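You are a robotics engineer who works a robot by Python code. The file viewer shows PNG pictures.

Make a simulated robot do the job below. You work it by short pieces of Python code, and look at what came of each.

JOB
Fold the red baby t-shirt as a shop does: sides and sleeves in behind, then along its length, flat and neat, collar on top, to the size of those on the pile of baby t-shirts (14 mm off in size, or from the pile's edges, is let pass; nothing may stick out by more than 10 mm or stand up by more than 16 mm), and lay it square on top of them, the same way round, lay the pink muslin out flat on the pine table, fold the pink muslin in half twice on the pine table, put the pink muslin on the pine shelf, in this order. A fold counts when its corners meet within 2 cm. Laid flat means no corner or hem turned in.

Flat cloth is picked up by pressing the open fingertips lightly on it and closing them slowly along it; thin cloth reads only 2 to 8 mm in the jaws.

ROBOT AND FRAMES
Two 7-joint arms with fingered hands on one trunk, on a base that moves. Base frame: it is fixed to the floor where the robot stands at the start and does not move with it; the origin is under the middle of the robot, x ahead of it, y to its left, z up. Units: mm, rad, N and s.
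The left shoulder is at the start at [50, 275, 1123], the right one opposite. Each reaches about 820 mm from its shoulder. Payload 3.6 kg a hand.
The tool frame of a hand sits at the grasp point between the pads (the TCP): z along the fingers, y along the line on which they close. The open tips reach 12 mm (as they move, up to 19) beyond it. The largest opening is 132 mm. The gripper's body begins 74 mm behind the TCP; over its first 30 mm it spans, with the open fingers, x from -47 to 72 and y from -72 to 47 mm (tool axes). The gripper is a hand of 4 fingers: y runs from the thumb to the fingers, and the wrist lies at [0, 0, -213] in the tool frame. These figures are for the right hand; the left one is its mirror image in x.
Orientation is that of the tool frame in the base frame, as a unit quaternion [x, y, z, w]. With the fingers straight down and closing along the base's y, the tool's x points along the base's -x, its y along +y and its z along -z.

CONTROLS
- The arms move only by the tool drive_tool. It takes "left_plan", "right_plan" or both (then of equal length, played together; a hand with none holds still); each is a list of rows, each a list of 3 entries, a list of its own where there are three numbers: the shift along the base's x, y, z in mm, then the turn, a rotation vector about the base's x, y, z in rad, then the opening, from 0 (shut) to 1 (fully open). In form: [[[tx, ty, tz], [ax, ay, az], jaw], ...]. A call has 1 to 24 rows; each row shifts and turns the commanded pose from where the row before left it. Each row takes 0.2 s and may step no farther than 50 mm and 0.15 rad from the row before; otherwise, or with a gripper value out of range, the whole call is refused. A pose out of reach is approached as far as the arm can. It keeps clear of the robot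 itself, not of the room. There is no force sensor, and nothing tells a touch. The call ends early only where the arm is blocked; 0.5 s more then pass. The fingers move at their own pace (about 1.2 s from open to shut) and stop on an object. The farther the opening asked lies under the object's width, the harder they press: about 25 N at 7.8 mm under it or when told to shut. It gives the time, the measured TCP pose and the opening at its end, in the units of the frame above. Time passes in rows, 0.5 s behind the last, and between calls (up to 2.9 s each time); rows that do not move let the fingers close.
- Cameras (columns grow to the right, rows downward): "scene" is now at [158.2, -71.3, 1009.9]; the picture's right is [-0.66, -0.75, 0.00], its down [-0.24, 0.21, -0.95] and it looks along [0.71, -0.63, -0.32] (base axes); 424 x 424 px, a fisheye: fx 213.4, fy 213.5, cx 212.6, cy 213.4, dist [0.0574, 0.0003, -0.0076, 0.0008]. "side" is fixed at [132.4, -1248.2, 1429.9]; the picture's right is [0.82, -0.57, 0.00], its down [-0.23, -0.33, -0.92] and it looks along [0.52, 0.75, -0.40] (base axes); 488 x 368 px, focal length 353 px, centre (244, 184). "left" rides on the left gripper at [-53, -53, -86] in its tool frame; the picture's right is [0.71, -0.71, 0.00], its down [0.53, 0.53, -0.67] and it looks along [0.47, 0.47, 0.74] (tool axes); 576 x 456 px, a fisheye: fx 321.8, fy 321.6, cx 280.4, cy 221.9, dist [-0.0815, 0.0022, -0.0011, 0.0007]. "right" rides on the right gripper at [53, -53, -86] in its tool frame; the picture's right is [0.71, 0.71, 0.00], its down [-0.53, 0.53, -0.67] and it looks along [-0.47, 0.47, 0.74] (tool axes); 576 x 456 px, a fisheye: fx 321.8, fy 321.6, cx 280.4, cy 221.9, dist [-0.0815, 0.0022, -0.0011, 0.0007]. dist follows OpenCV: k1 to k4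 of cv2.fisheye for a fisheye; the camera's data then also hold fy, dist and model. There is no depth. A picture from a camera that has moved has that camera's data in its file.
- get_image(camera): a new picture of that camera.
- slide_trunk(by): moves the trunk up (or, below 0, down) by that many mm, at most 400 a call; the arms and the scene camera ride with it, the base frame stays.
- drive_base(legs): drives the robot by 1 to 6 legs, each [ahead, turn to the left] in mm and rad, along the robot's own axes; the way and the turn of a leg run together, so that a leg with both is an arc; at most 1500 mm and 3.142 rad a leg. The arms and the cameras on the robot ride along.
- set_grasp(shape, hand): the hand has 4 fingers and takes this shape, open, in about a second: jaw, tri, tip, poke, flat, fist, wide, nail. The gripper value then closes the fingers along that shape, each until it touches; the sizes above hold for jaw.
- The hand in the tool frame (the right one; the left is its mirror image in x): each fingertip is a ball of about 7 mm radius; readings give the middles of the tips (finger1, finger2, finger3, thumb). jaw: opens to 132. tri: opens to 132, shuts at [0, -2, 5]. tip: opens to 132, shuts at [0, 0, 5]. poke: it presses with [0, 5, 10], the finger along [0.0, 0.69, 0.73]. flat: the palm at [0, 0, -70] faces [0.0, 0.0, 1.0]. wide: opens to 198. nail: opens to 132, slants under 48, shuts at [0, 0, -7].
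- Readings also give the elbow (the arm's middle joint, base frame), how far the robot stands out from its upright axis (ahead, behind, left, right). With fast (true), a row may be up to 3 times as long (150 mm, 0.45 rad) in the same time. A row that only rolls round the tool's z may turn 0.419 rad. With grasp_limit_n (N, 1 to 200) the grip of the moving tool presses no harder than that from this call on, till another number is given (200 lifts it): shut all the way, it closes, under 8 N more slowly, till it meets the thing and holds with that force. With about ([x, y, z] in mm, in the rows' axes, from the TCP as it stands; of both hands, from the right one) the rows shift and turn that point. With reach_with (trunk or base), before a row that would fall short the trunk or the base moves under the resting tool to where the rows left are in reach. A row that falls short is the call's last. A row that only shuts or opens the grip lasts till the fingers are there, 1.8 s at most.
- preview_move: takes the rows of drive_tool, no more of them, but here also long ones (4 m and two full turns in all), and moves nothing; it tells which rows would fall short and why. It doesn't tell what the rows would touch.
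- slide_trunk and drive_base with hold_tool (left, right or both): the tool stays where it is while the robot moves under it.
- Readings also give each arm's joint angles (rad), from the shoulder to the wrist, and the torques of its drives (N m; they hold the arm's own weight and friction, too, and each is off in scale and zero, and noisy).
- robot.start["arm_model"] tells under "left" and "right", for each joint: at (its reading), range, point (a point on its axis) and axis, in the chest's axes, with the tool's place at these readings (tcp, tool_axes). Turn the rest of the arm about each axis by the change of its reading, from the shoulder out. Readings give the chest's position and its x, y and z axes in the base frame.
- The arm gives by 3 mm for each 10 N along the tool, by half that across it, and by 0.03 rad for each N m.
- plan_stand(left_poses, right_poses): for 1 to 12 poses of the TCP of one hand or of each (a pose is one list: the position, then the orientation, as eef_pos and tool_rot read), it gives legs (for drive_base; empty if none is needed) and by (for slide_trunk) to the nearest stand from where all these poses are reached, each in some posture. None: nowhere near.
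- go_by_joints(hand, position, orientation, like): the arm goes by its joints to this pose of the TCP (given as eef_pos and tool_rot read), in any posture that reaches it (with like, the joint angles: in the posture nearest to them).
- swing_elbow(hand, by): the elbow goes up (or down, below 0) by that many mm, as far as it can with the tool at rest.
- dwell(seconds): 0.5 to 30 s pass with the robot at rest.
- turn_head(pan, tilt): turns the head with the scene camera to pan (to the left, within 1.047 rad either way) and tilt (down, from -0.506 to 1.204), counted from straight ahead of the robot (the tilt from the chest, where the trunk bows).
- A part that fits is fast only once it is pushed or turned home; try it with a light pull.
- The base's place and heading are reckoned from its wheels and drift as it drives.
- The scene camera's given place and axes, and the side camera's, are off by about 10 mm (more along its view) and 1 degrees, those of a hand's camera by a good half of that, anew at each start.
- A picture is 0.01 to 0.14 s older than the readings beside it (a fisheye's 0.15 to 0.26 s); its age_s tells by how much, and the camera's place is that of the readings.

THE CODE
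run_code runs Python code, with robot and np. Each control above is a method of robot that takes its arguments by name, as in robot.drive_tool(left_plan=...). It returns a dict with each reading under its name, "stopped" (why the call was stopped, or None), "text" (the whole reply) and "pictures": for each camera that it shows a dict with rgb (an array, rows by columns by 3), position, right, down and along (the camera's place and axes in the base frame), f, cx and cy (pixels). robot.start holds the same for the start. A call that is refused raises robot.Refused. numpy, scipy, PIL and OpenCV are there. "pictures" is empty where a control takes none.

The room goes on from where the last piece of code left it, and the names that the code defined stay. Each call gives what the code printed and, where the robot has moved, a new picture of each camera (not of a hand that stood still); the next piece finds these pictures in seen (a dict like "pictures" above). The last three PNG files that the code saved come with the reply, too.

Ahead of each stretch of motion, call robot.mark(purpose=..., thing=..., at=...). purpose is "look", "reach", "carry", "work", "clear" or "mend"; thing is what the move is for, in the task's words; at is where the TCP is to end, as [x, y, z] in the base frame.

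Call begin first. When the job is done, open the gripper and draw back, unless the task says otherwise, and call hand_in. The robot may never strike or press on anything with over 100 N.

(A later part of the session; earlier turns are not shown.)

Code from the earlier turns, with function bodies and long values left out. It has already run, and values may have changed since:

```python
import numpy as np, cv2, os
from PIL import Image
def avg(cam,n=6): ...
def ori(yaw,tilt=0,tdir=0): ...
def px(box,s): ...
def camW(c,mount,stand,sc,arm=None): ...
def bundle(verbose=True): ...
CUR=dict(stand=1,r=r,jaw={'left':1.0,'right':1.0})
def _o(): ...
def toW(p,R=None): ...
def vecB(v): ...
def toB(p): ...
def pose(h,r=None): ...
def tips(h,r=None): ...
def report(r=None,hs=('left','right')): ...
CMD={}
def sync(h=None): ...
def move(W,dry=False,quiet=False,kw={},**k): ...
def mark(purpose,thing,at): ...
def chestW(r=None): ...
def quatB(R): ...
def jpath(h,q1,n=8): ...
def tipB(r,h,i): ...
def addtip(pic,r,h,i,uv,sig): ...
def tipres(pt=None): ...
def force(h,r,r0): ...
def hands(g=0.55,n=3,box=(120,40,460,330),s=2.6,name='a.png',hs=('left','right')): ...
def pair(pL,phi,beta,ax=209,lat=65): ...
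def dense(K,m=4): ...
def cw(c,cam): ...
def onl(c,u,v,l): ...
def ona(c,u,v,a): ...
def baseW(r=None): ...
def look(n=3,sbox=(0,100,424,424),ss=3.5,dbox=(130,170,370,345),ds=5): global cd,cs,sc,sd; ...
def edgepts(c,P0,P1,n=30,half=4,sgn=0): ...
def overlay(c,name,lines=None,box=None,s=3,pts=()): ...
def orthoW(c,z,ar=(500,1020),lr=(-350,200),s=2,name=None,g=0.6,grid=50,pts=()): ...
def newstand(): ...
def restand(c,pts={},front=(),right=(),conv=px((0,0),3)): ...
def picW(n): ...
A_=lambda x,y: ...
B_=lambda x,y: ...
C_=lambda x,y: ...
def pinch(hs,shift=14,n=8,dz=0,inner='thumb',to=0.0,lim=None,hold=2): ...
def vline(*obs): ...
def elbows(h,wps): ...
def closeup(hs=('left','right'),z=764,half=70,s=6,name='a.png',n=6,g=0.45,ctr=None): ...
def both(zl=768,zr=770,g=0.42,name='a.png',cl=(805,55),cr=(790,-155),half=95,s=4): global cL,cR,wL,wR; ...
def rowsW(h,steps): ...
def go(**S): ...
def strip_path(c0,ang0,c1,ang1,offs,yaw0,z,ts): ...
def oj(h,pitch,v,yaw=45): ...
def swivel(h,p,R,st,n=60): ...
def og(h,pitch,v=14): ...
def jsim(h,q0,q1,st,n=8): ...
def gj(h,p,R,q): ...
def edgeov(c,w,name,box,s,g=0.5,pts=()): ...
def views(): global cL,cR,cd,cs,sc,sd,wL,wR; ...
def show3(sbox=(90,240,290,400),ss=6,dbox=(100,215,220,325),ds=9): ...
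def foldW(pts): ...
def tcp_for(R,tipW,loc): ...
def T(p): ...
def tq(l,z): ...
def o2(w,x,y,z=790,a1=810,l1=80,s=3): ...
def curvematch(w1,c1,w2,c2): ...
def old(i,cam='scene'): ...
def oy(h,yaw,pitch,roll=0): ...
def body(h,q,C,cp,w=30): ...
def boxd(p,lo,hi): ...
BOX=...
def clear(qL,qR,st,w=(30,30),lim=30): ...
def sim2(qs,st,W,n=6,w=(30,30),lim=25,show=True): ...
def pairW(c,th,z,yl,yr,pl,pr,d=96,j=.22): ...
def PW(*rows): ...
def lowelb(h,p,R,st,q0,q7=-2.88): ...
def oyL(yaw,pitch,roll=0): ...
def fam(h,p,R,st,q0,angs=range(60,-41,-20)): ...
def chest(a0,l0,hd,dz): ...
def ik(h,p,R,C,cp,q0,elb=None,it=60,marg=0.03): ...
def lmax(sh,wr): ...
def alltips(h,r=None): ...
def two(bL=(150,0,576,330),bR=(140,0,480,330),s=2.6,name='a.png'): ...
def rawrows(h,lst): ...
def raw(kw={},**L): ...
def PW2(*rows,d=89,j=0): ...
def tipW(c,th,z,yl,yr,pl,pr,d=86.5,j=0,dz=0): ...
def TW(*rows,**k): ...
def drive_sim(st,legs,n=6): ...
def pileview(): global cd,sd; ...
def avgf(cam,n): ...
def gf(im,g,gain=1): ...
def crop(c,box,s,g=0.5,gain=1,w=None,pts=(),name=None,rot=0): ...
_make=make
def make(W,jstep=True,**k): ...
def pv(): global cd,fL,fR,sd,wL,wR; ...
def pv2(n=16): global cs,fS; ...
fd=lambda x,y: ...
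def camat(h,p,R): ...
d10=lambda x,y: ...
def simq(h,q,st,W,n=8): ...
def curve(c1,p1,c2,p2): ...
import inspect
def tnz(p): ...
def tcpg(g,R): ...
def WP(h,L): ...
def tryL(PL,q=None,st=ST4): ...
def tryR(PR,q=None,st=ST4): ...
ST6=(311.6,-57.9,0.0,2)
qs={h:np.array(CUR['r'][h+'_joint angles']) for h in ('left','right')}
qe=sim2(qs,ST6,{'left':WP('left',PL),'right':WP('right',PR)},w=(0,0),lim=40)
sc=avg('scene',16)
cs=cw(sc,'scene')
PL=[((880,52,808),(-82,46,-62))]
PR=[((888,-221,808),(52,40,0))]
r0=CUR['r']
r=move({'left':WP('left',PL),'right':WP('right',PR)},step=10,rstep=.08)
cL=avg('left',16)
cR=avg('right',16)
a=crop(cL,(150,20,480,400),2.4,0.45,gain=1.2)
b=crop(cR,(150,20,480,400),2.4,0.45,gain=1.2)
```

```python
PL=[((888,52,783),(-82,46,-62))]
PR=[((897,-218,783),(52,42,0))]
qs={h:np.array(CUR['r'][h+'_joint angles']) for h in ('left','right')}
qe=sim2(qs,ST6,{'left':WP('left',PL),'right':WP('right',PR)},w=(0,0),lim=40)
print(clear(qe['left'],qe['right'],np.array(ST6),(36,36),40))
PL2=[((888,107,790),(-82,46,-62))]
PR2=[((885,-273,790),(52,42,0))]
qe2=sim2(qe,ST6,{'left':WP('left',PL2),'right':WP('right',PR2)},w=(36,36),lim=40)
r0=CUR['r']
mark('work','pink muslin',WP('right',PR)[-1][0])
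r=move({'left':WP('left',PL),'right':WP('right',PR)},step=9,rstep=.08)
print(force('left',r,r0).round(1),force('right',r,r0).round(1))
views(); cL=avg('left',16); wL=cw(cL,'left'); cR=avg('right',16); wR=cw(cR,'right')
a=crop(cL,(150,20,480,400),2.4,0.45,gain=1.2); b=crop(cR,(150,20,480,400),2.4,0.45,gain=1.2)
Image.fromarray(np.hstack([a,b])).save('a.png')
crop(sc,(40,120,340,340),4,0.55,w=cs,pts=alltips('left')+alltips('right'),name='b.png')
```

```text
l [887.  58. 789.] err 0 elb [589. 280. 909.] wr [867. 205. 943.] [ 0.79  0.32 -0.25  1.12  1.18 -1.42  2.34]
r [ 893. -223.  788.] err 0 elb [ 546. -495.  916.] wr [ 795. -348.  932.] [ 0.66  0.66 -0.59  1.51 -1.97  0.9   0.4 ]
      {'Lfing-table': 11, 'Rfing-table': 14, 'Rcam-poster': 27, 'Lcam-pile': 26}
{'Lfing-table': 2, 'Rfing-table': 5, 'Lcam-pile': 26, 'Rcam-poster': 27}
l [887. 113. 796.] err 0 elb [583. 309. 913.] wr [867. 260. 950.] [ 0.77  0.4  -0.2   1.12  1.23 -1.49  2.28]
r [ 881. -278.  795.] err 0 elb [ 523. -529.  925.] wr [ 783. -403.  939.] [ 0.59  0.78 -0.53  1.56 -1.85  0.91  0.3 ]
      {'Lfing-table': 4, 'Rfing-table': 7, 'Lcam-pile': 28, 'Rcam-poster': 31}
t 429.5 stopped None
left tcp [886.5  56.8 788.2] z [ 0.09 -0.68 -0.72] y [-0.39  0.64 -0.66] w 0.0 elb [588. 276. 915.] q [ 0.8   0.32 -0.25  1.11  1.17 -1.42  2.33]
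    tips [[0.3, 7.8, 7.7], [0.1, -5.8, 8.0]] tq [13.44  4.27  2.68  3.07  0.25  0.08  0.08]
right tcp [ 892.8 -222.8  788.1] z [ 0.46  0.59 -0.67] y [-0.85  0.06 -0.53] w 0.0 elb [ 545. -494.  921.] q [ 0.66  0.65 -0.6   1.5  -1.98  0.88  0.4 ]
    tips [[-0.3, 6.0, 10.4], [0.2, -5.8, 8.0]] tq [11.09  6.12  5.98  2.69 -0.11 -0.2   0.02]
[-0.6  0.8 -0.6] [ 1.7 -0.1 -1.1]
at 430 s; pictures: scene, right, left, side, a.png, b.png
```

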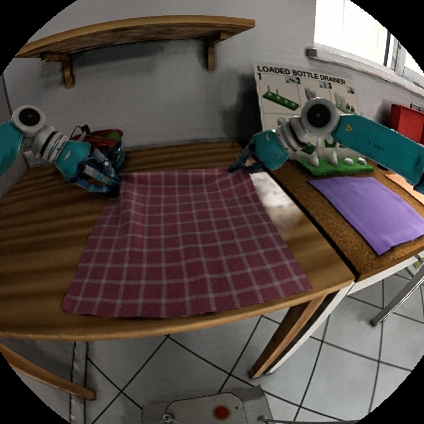

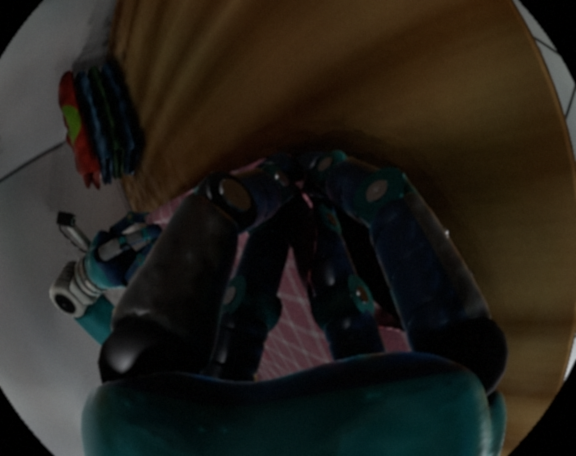

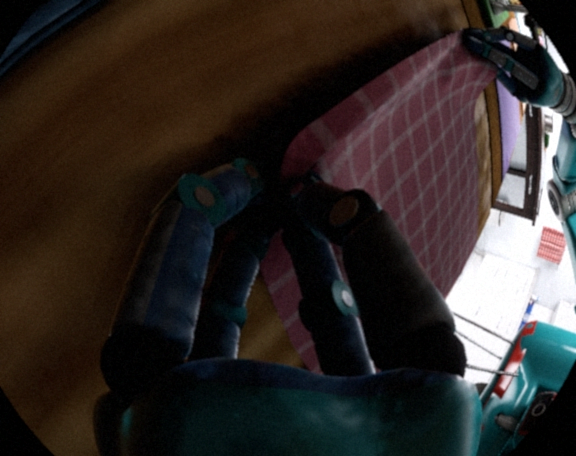

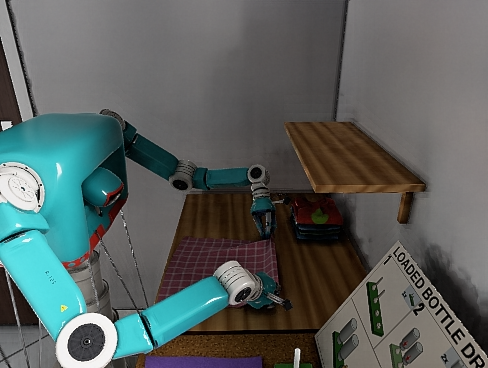

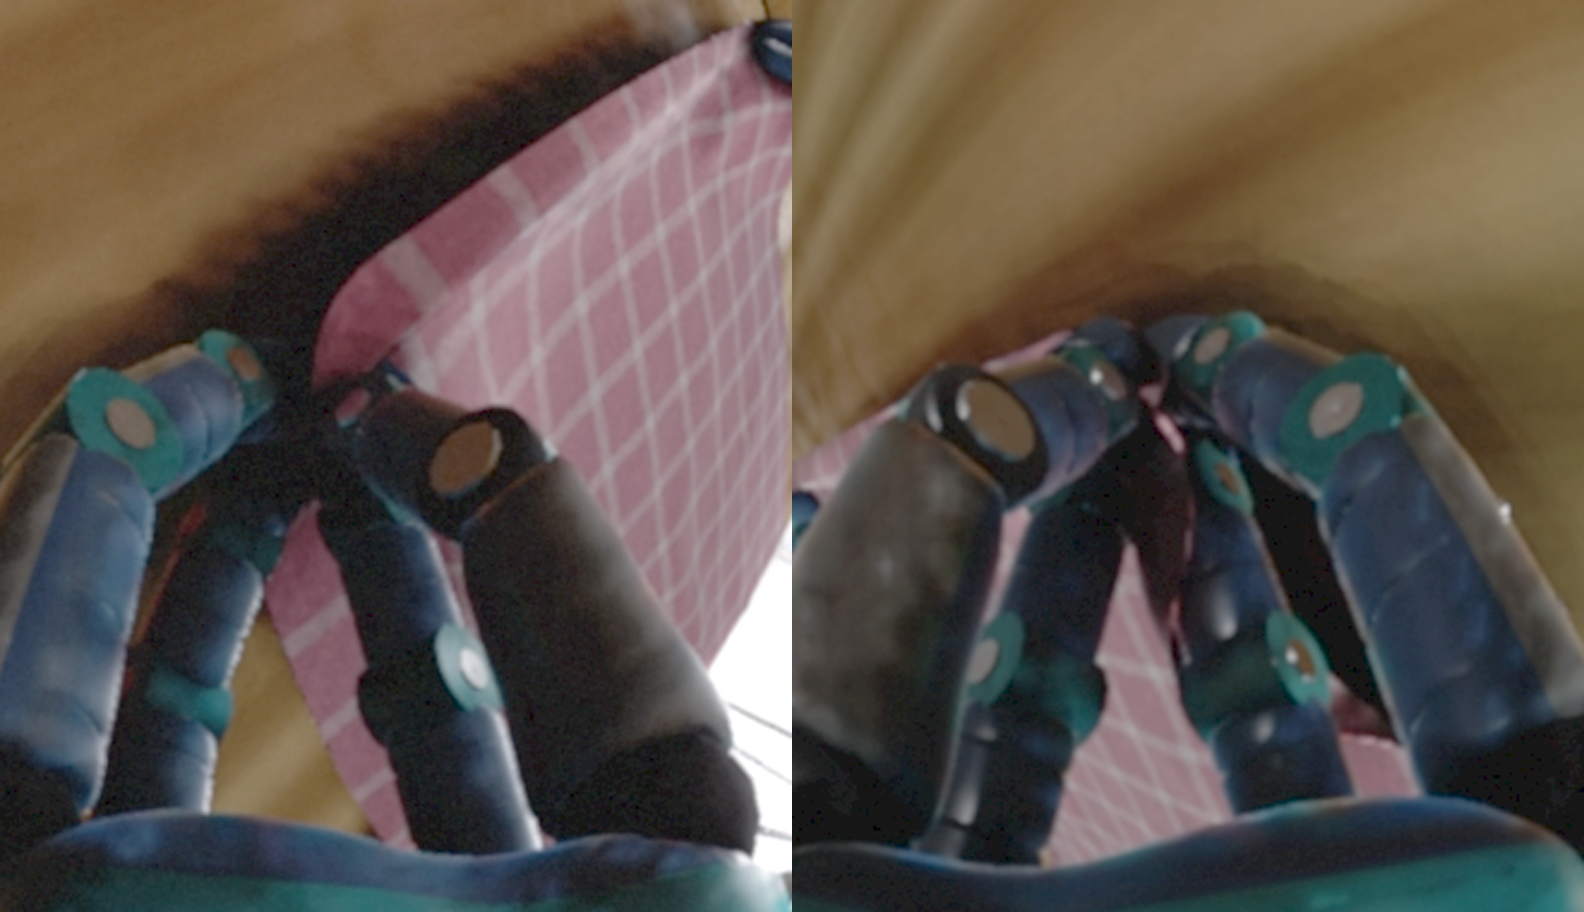

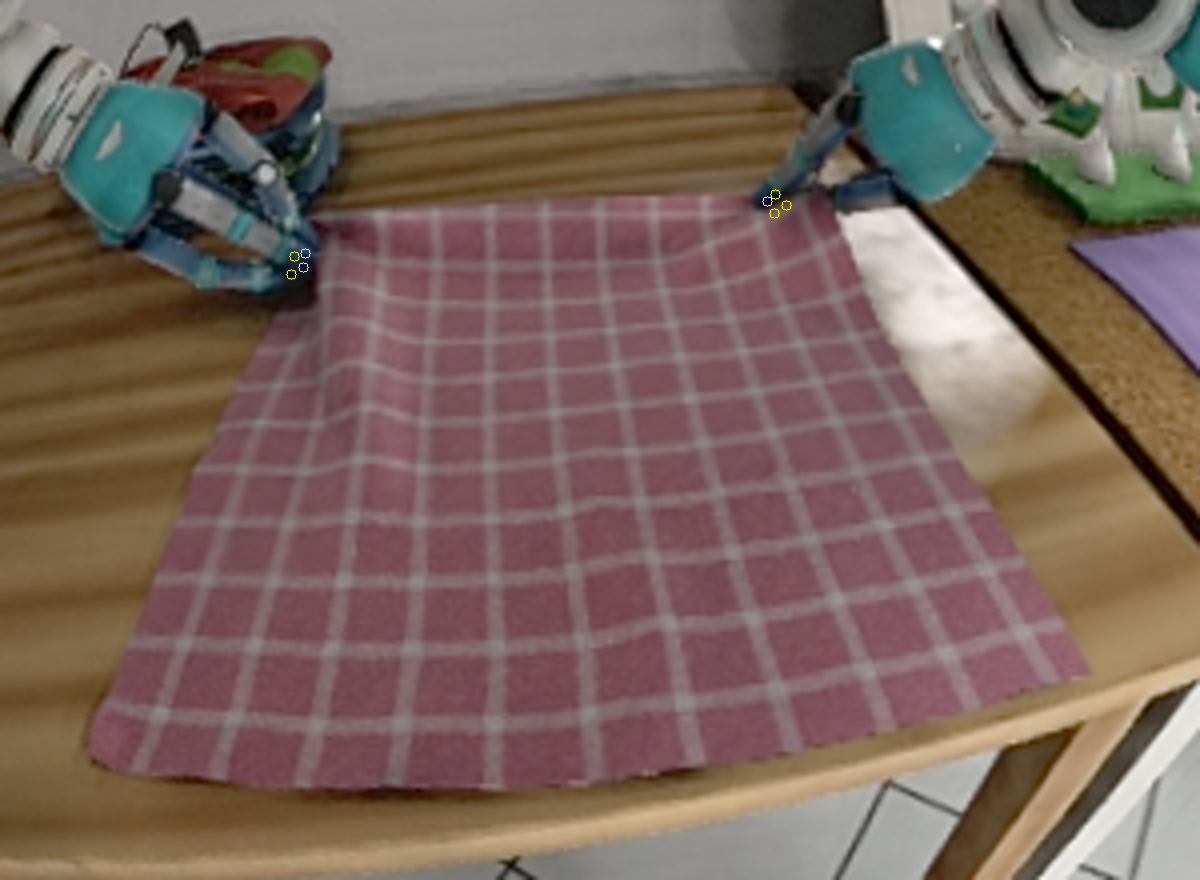

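```python
pl,Rl=CMD['left']; pr,Rr=CMD['right']
z=np.array([0,0,1.]); ea=np.array([1.,0,0]); el=np.array([0,1.,0])
mark('clear','pink muslin',pr-55*el+8*z)
raw(left=[(pl+3*z,Rl,0.26),(pl+3*z,Rl,0.26),(pl+4*z+8*el,Rl,0.26),(pl+4*z+18*el,Rl,0.26)],
    right=[(pr+3*z,Rr,0.26),(pr+3*z,Rr,0.26),(pr+3*z-8*el,Rr,0.26),(pr+3*z-18*el,Rr,0.26)])
views(); cL=avg('left',12); wL=cw(cL,'left'); cR=avg('right',12); wR=cw(cR,'right')
a=crop(cL,(150,20,480,400),2.4,0.45,gain=1.2); b=crop(cR,(150,20,480,400),2.4,0.45,gain=1.2)
Image.fromarray(np.hstack([a,b])).save('a.png')
crop(sc,(40,120,340,340),4,0.55,w=cs,pts=alltips('left')+alltips('right'),name='b.png')
```

```text
t 430.8 stopped None
left tcp [887.4  75.7 791.4] z [ 0.09 -0.68 -0.72] y [-0.39  0.64 -0.66] w 35.7 elb [587. 286. 916.] q [ 0.79  0.35 -0.23  1.11  1.19 -1.44  2.31]
    tips [[-0.1, 24.0, 4.8], [-0.2, -24.2, 5.2]] tq [12.93  3.77  2.42  4.02  0.38  0.1   0.1 ]
right tcp [ 893.2 -241.5  790.9] z [ 0.46  0.58 -0.67] y [-0.85  0.06 -0.53] w 35.1 elb [ 541. -505.  924.] q [ 0.65  0.68 -0.58  1.5  -1.94  0.89  0.36]
    tips [[-0.3, 23.8, 4.6], [-0.4, -24.7, 5.0]] tq [11.78  5.39  5.95  2.8   0.17 -0.37 -0.02]
at 431 s; pictures: scene, right, left, side, a.png, b.png
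```

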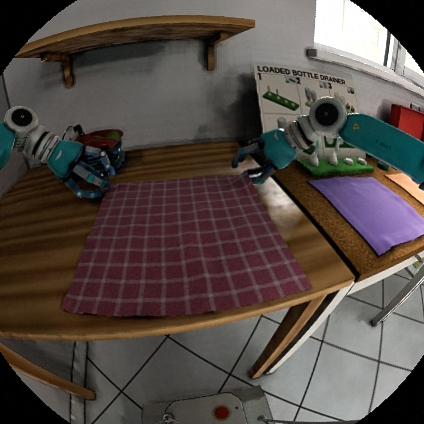

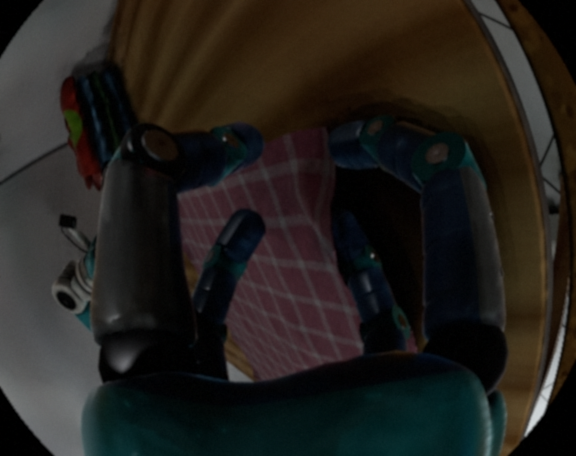

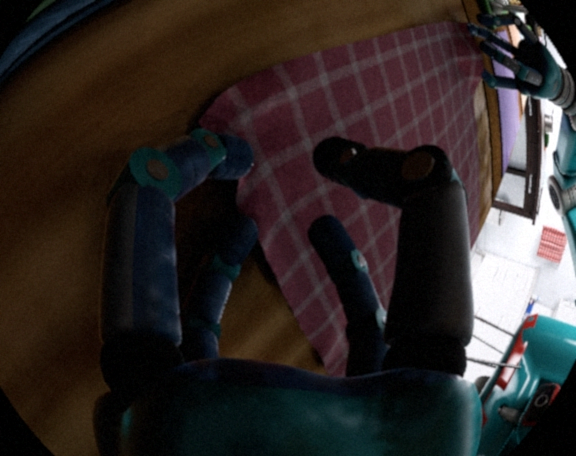

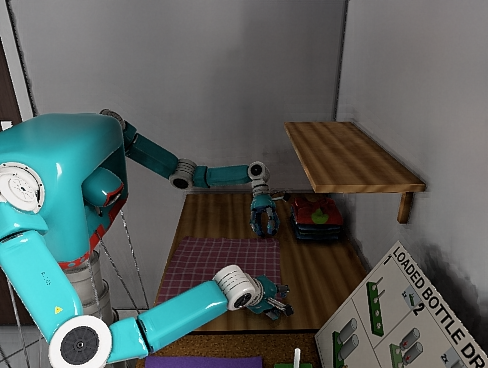

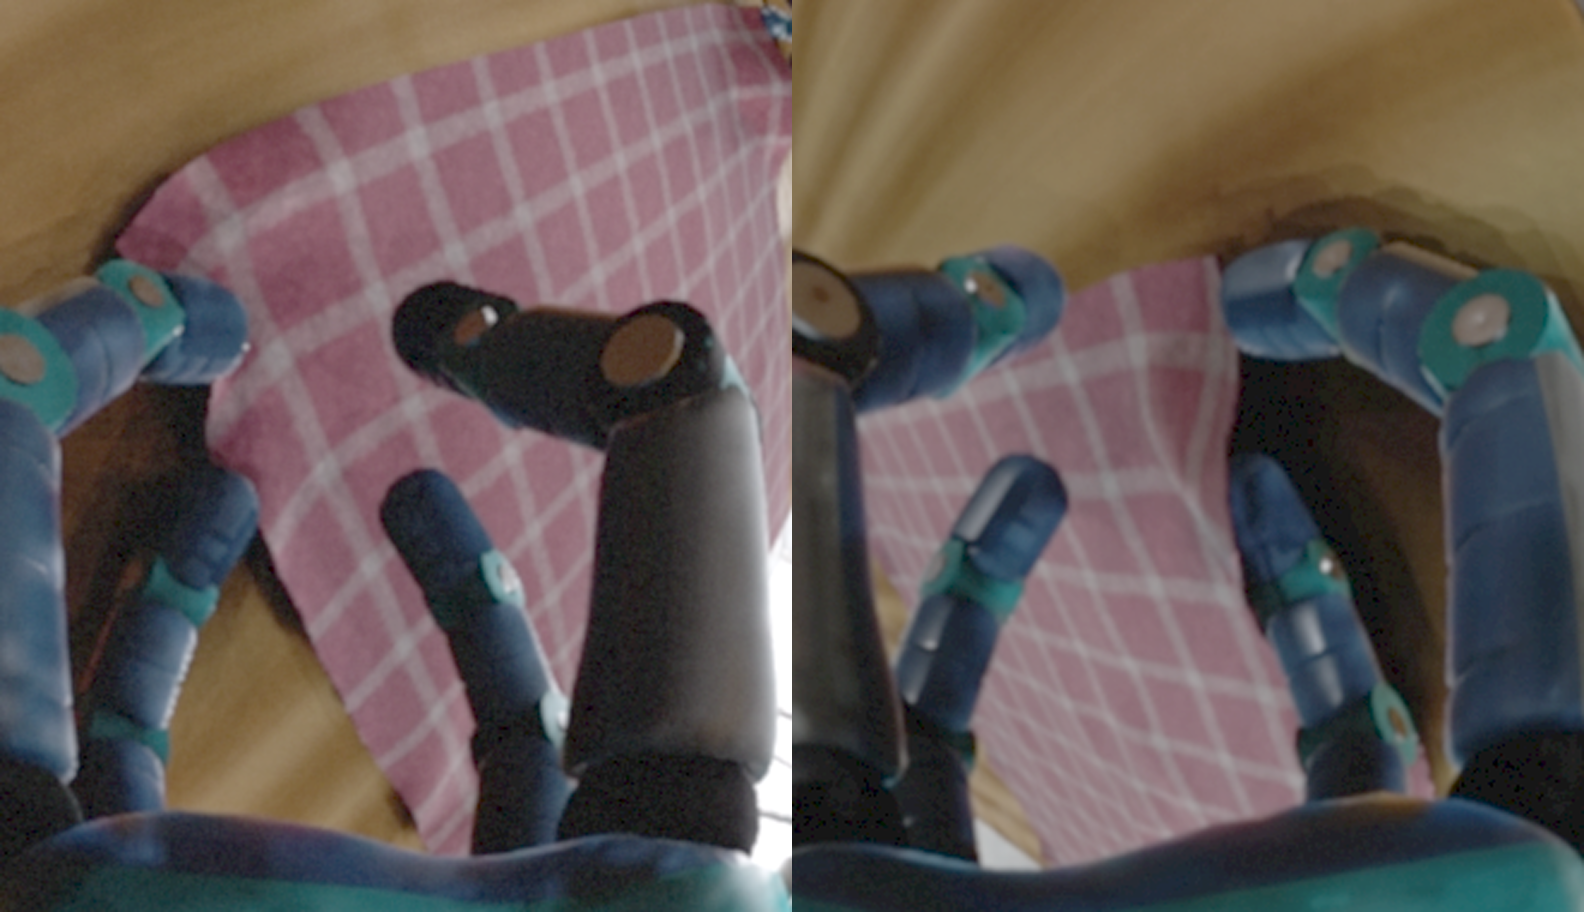

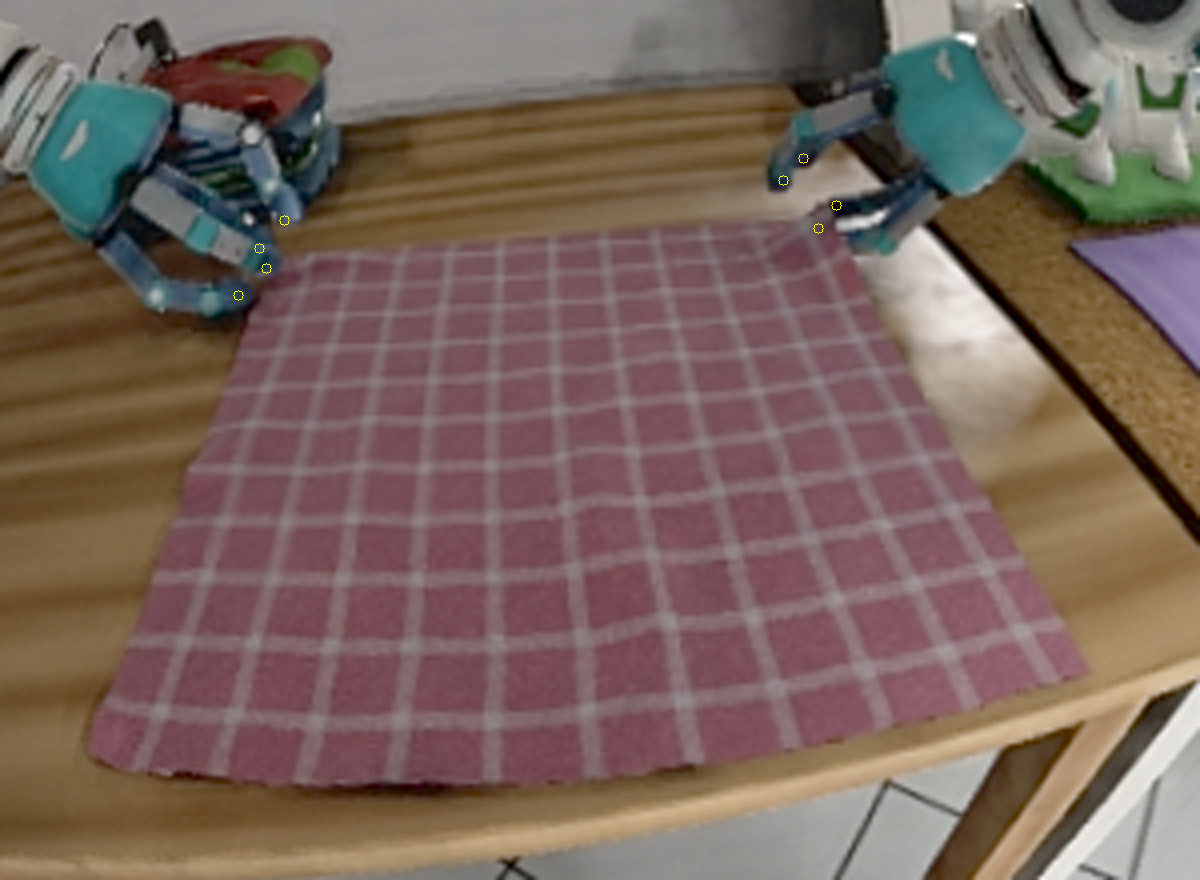

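```python
pl,Rl=CMD['left']; pr,Rr=CMD['right']
mark('clear','pink muslin',pr-40*el+35*z-15*ea)
raw(left=[(pl+12*el+1*z,Rl,0.26),(pl+24*el+5*z,Rl,0.26),(pl+32*el+16*z-5*ea,Rl,0.26),(pl+35*el+35*z-15*ea,Rl,0.26)],
    right=[(pr-13*el,Rr,0.26),(pr-26*el+2*z,Rr,0.26),(pr-37*el+12*z-5*ea,Rr,0.26),(pr-42*el+35*z-15*ea,Rr,0.26)])
views(); sc=avg('scene',16); cs=cw(sc,'scene')
orthoW(cs,761,ar=(560,960),lr=(-290,130),s=2.6,name='a.png')
crop(sc,(40,120,340,340),4,0.55,name='b.png')
sd=avg('side',12); cd=cw(sd,'side'); crop(sd,(140,200,310,340),6,0.6,name='c.png')
```

```text
t 432.7 stopped None
left tcp [872.6 109.8 827.9] z [ 0.09 -0.68 -0.72] y [-0.39  0.64 -0.66] w 35.4 elb [577. 315. 917.] q [ 0.75  0.43 -0.18  1.27  1.23 -1.54  2.38]
    tips [[-0.1, 24.0, 4.8], [-0.2, -24.2, 5.2]] tq [12.72  3.59  2.51  3.03  0.28  0.17  0.05]
right tcp [ 878.  -282.8  825.7] z [ 0.46  0.59 -0.67] y [-0.85  0.06 -0.53] w 35.1 elb [ 523. -539.  942.] q [ 0.61  0.81 -0.51  1.61 -1.84  0.94  0.35]
    tips [[-0.3, 23.8, 4.6], [-0.4, -24.7, 5.0]] tq [10.94  6.16  5.92  2.53  0.15 -0.39  0.02]
at 433 s; pictures: scene, right, left, side, a.png, b.png, c.png
```

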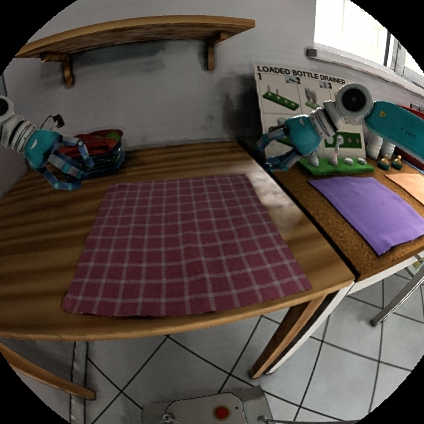

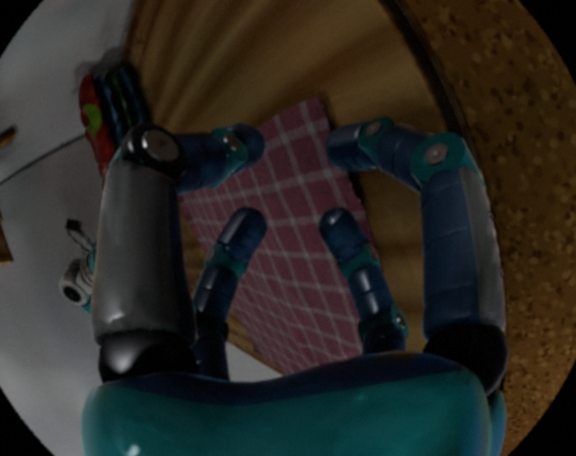

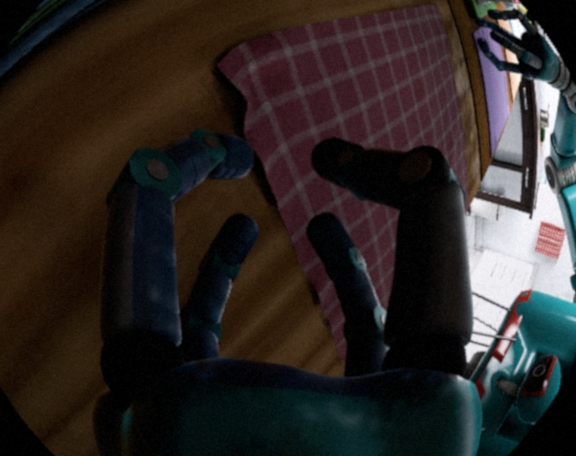

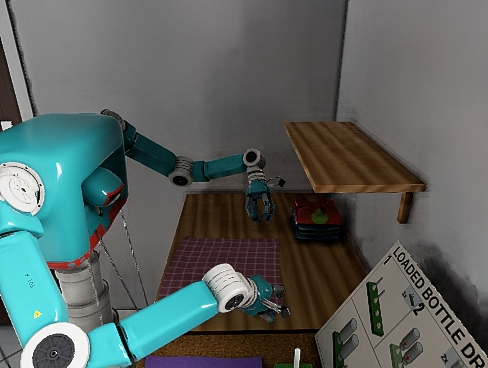

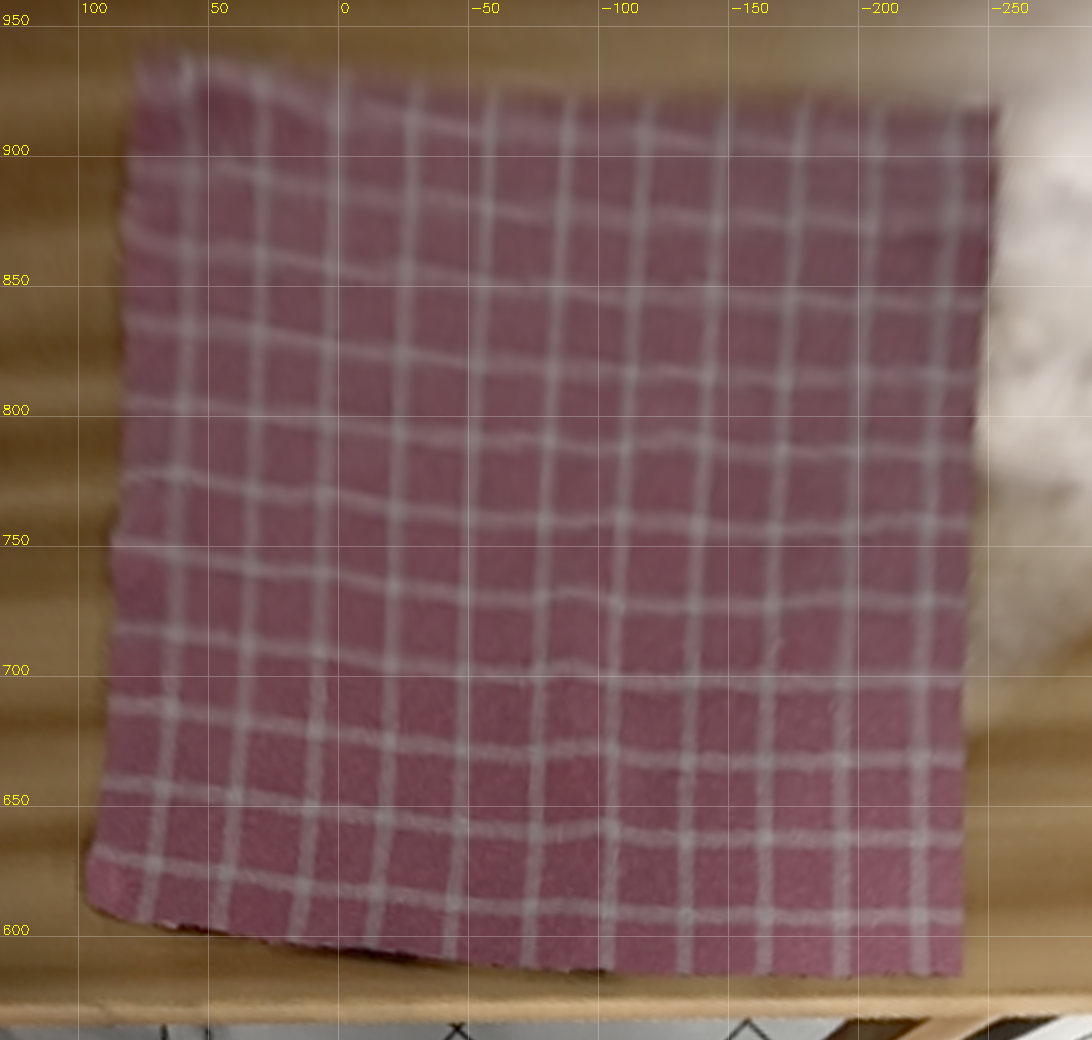

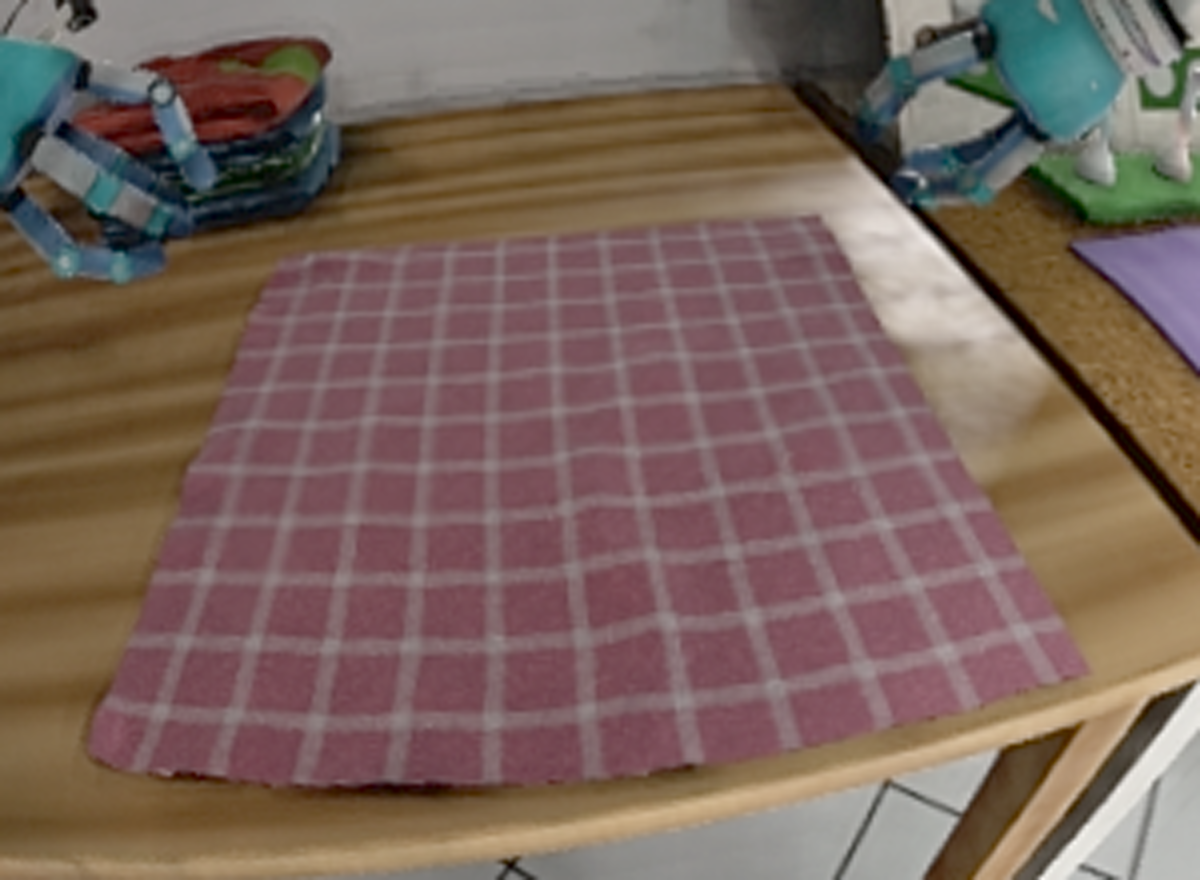

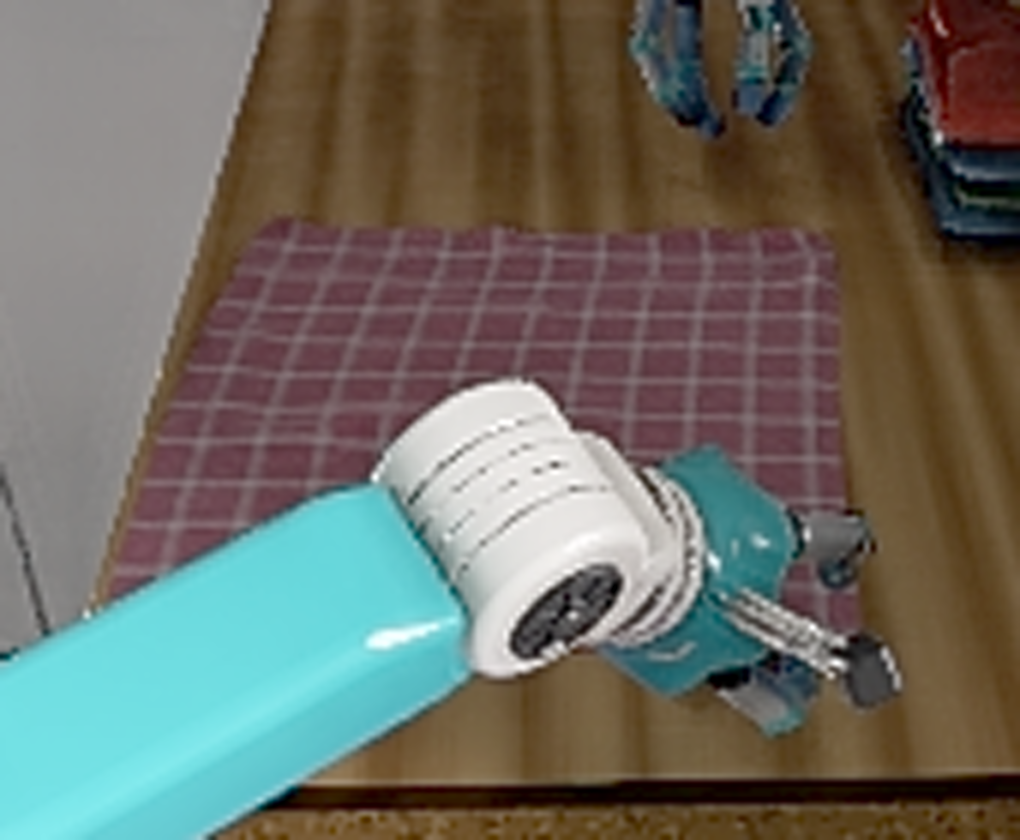

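```python
sc=avg('scene',30); cs=cw(sc,'scene')
a=crop(sc,(50,275,110,330),12,0.55); cL=avg('left',20); wL=cw(cL,'left')
b=crop(cL,(200,10,310,120),6,0.45,gain=1.2)
Image.fromarray(np.hstack([a,b])).save('a.png')
for k,v in list(globals().items()):
    if isinstance(v,dict):
        for h in ('left','right'):
            if v.get(h+'_shape')=='tip': print(k,h,v['t'],v[h+'_gripper_width'],v[h+'_fingertips'],pose(h,v)[0].round())
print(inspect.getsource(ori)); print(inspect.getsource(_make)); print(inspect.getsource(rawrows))
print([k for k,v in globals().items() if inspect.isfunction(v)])
```

```text
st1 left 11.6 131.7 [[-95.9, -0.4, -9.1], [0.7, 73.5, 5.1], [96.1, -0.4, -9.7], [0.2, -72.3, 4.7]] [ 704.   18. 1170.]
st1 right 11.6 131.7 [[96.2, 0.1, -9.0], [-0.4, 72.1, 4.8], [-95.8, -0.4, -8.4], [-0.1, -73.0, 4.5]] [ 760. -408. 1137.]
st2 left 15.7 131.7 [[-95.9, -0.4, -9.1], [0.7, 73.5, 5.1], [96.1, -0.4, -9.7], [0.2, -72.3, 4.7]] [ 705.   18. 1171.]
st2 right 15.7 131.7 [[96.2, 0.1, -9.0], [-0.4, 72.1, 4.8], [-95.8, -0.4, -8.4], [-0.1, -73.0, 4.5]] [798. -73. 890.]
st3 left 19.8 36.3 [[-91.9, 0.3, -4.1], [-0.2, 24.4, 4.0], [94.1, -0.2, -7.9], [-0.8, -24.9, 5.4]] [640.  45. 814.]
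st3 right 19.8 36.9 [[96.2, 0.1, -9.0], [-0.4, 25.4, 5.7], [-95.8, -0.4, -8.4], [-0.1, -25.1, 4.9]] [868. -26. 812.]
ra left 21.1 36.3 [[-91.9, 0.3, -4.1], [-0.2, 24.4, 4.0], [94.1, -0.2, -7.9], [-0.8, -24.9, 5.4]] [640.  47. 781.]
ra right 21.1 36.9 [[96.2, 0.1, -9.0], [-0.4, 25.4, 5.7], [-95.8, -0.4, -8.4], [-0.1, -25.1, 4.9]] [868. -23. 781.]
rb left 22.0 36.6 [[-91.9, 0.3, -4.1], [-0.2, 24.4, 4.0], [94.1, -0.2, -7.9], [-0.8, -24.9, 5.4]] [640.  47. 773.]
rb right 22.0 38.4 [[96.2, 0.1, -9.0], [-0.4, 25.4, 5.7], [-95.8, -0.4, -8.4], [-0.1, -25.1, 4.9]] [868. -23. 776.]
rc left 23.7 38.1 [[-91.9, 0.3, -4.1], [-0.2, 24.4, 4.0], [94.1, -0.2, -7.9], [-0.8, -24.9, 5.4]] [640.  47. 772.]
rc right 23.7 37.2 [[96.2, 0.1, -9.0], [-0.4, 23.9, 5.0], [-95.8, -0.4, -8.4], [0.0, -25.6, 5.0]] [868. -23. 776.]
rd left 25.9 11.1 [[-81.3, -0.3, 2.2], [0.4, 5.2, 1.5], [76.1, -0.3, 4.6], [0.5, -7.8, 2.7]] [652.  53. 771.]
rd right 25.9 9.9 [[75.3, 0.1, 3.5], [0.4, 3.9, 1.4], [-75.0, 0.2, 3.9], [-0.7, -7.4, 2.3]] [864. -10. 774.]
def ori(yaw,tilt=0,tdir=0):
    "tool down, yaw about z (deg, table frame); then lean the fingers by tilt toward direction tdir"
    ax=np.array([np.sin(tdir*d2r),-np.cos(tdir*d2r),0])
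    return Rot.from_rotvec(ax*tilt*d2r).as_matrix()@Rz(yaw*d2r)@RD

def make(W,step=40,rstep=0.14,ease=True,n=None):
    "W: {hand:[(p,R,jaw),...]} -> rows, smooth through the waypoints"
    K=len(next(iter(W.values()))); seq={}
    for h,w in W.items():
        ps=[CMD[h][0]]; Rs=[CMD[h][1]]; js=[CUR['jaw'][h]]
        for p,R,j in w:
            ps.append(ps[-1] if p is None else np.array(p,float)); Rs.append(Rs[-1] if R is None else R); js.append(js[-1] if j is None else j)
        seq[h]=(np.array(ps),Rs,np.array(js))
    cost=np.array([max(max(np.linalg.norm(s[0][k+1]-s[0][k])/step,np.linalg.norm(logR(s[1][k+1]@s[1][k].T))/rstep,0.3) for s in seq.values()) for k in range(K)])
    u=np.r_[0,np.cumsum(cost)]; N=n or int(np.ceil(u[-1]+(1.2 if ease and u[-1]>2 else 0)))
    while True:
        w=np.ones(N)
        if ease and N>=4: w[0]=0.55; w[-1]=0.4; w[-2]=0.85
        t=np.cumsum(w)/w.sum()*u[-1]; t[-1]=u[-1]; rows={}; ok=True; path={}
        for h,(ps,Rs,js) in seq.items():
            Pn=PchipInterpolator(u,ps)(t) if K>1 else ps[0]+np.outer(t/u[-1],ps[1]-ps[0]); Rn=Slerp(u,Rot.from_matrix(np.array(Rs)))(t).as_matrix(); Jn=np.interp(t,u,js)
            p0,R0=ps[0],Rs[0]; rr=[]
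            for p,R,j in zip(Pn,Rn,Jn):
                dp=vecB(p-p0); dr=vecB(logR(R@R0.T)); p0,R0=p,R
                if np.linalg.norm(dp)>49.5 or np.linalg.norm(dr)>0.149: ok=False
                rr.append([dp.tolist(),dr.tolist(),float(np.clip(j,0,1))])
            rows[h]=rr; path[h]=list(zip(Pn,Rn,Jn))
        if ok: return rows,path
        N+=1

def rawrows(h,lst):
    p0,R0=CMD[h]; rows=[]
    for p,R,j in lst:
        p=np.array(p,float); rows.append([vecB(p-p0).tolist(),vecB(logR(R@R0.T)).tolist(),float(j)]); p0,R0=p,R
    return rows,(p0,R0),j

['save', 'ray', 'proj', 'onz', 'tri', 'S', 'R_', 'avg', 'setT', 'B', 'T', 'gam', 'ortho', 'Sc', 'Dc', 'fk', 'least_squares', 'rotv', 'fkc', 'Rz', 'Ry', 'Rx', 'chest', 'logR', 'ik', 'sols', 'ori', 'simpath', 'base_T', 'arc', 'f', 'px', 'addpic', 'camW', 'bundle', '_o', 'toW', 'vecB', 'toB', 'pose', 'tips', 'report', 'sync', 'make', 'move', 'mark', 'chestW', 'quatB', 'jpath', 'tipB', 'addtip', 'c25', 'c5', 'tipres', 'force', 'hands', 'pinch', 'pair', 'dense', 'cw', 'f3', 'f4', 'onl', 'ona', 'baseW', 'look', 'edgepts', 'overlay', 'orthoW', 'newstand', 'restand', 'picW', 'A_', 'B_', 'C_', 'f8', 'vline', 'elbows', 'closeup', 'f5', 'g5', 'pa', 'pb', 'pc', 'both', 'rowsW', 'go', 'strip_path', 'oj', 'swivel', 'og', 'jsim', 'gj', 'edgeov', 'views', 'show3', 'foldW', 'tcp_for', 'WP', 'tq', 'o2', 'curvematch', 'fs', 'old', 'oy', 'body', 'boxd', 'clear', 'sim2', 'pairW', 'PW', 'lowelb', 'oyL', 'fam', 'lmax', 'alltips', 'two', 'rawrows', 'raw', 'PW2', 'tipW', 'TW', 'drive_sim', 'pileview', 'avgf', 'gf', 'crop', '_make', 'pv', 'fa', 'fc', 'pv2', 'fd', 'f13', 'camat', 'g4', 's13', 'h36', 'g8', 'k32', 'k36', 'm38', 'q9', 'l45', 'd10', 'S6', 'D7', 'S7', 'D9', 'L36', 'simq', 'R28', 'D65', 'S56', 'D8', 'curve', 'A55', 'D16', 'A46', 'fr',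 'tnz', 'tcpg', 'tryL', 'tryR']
at 433 s; pictures: a.png
```

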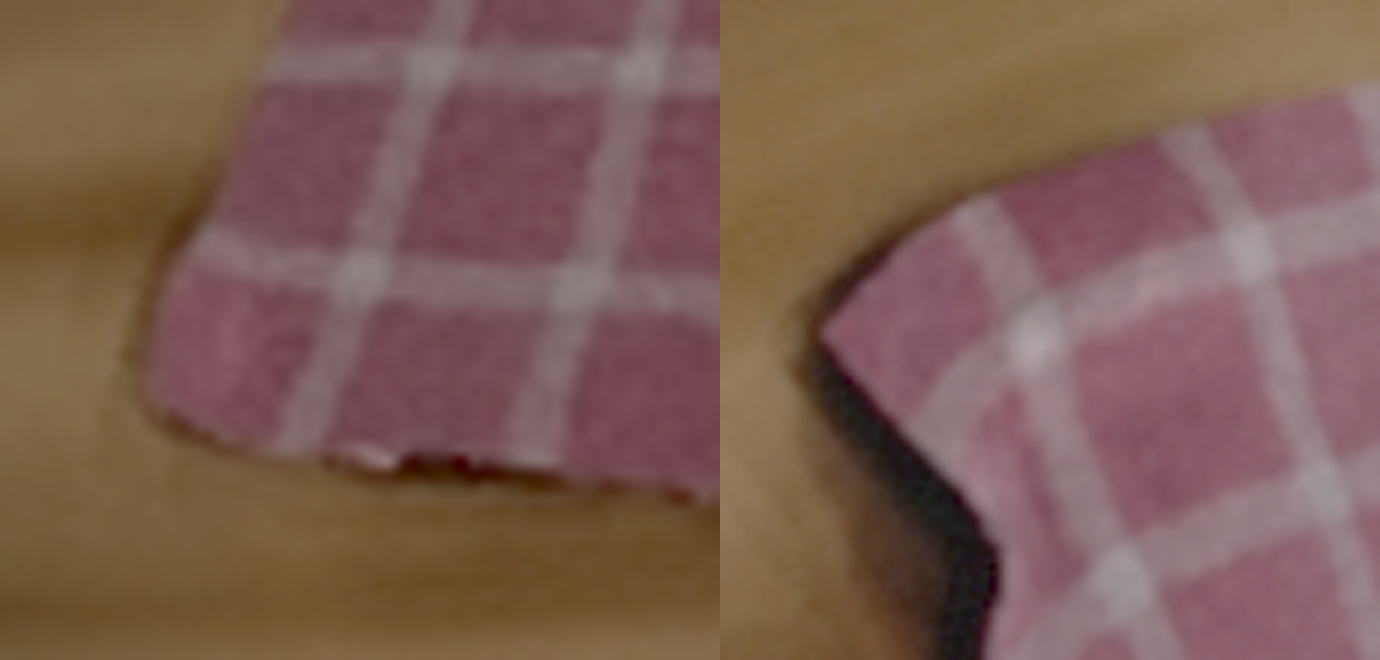

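```python
qs={h:np.array(CUR['r'][h+'_joint angles']) for h in ('left','right')}
RV=ori(-93)
def op(p,yaw=-93): return ori(yaw,90-p,yaw+90)
print(np.round(op(60),2))
WL=[((880,75,880),RV,None),((912,62,773),RV,None),((880,63,845),op(88),None),((770,70,900),op(75),None),((670,74,850),op(62),None),((635,76,788),op(58),None)]
WR=[((875,-245,880),RV,None),((902,-238,773),RV,None),((868,-237,845),op(88),None),((755,-230,900),op(75),None),((650,-225,850),op(62),None),((615,-223,788),op(58),None)]
qe=sim2(qs,ST6,{'left':WL,'right':WR},n=12,w=(20,20),lim=30)
```

```text
[[ 0.05  0.86  0.5 ]
 [ 1.   -0.05 -0.03]
 [-0.    0.5  -0.87]]
l [880.  75. 880.] err 0 elb [ 659.  253. 1036.] wr [ 880.   75. 1095.] [ 1.26  0.4  -0.76  1.09  1.08 -1.82  0.72]
r [ 875. -245.  880.] err 0 elb [ 653. -429. 1067.] wr [ 875. -245. 1095.] [ 1.31  0.63 -1.    1.22 -1.8   1.69 -2.3 ]
      {'Rcam-poster': 9, 'Lfore-shelf': 7, 'Lhand-shelf': 8, 'Rfore-poster': 13, 'Rhand-poster': 14, 'Rfore-shelf': 14, 'Rhand-shelf': 15}
l [912.  62. 773.] err 0 elb [ 654.  190. 1018.] wr [912.  62. 988.] [ 1.27  0.19 -0.84  0.6   1.01 -1.52  0.49]
r [ 902. -238.  773.] err 0 elb [ 654. -383. 1024.] wr [ 902. -238.  988.] [ 1.23  0.45 -1.07  0.88 -1.89  1.48 -2.46]
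      {'Lfore-shelf': 27, 'Lhand-shelf': 28, 'Rfing-table': 1, 'Lfing-table': 1, 'Lfing-pile': 22}
l [880.  63. 845.] err 0 elb [ 654.  249. 1017.] wr [ 873.   63. 1060.] [ 1.21  0.37 -0.79  1.1   1.03 -1.74  0.74]
r [ 868. -237.  845.] err 0 elb [ 648. -433. 1048.] wr [ 861. -237. 1060.] [ 1.24  0.62 -1.02  1.28 -1.85  1.62 -2.25]
      {'Rfing-table': 13, 'Lfing-table': 13, 'Lfing-pile': 28}
l [770.  70. 900.] err 0 elb [626. 321. 988.] wr [ 715.   73. 1108.] [ 1.03  0.56 -0.74  1.94  0.98 -1.94  1.17]
r [ 755. -230.  900.] err 0 elb [ 618. -501. 1057.] wr [ 700. -227. 1108.] [ 1.17  0.85 -0.97  2.06 -1.95  1.72 -1.75]
      {}
l [670.  74. 850.] err 0 elb [583. 349. 935.] wr [ 569.   79. 1040.] [ 0.82  0.61 -0.97  2.42  0.62 -1.98  1.45]
r [ 657. -221.  847.] err 13 elb [ 581. -491.  955.] wr [ 559. -214. 1038.] [ 0.85  0.71 -1.02  2.48 -2.47  1.98 -1.52]
      {}
l [635.  76. 788.] err 0 elb [547. 363. 904.] wr [521.  82. 970.] [ 0.69  0.63 -1.22  2.45  0.29 -1.88  1.51]
r [ 623. -217.  781.] err 18 elb [ 555. -490.  921.] wr [ 511. -207.  965.] [ 0.74  0.69 -1.31  2.48 -2.83  1.92 -1.44]
      {'Rfing-table': 1, 'Lfing-table': 8}
at 433 s; pictures: none, as the robot has not moved
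```

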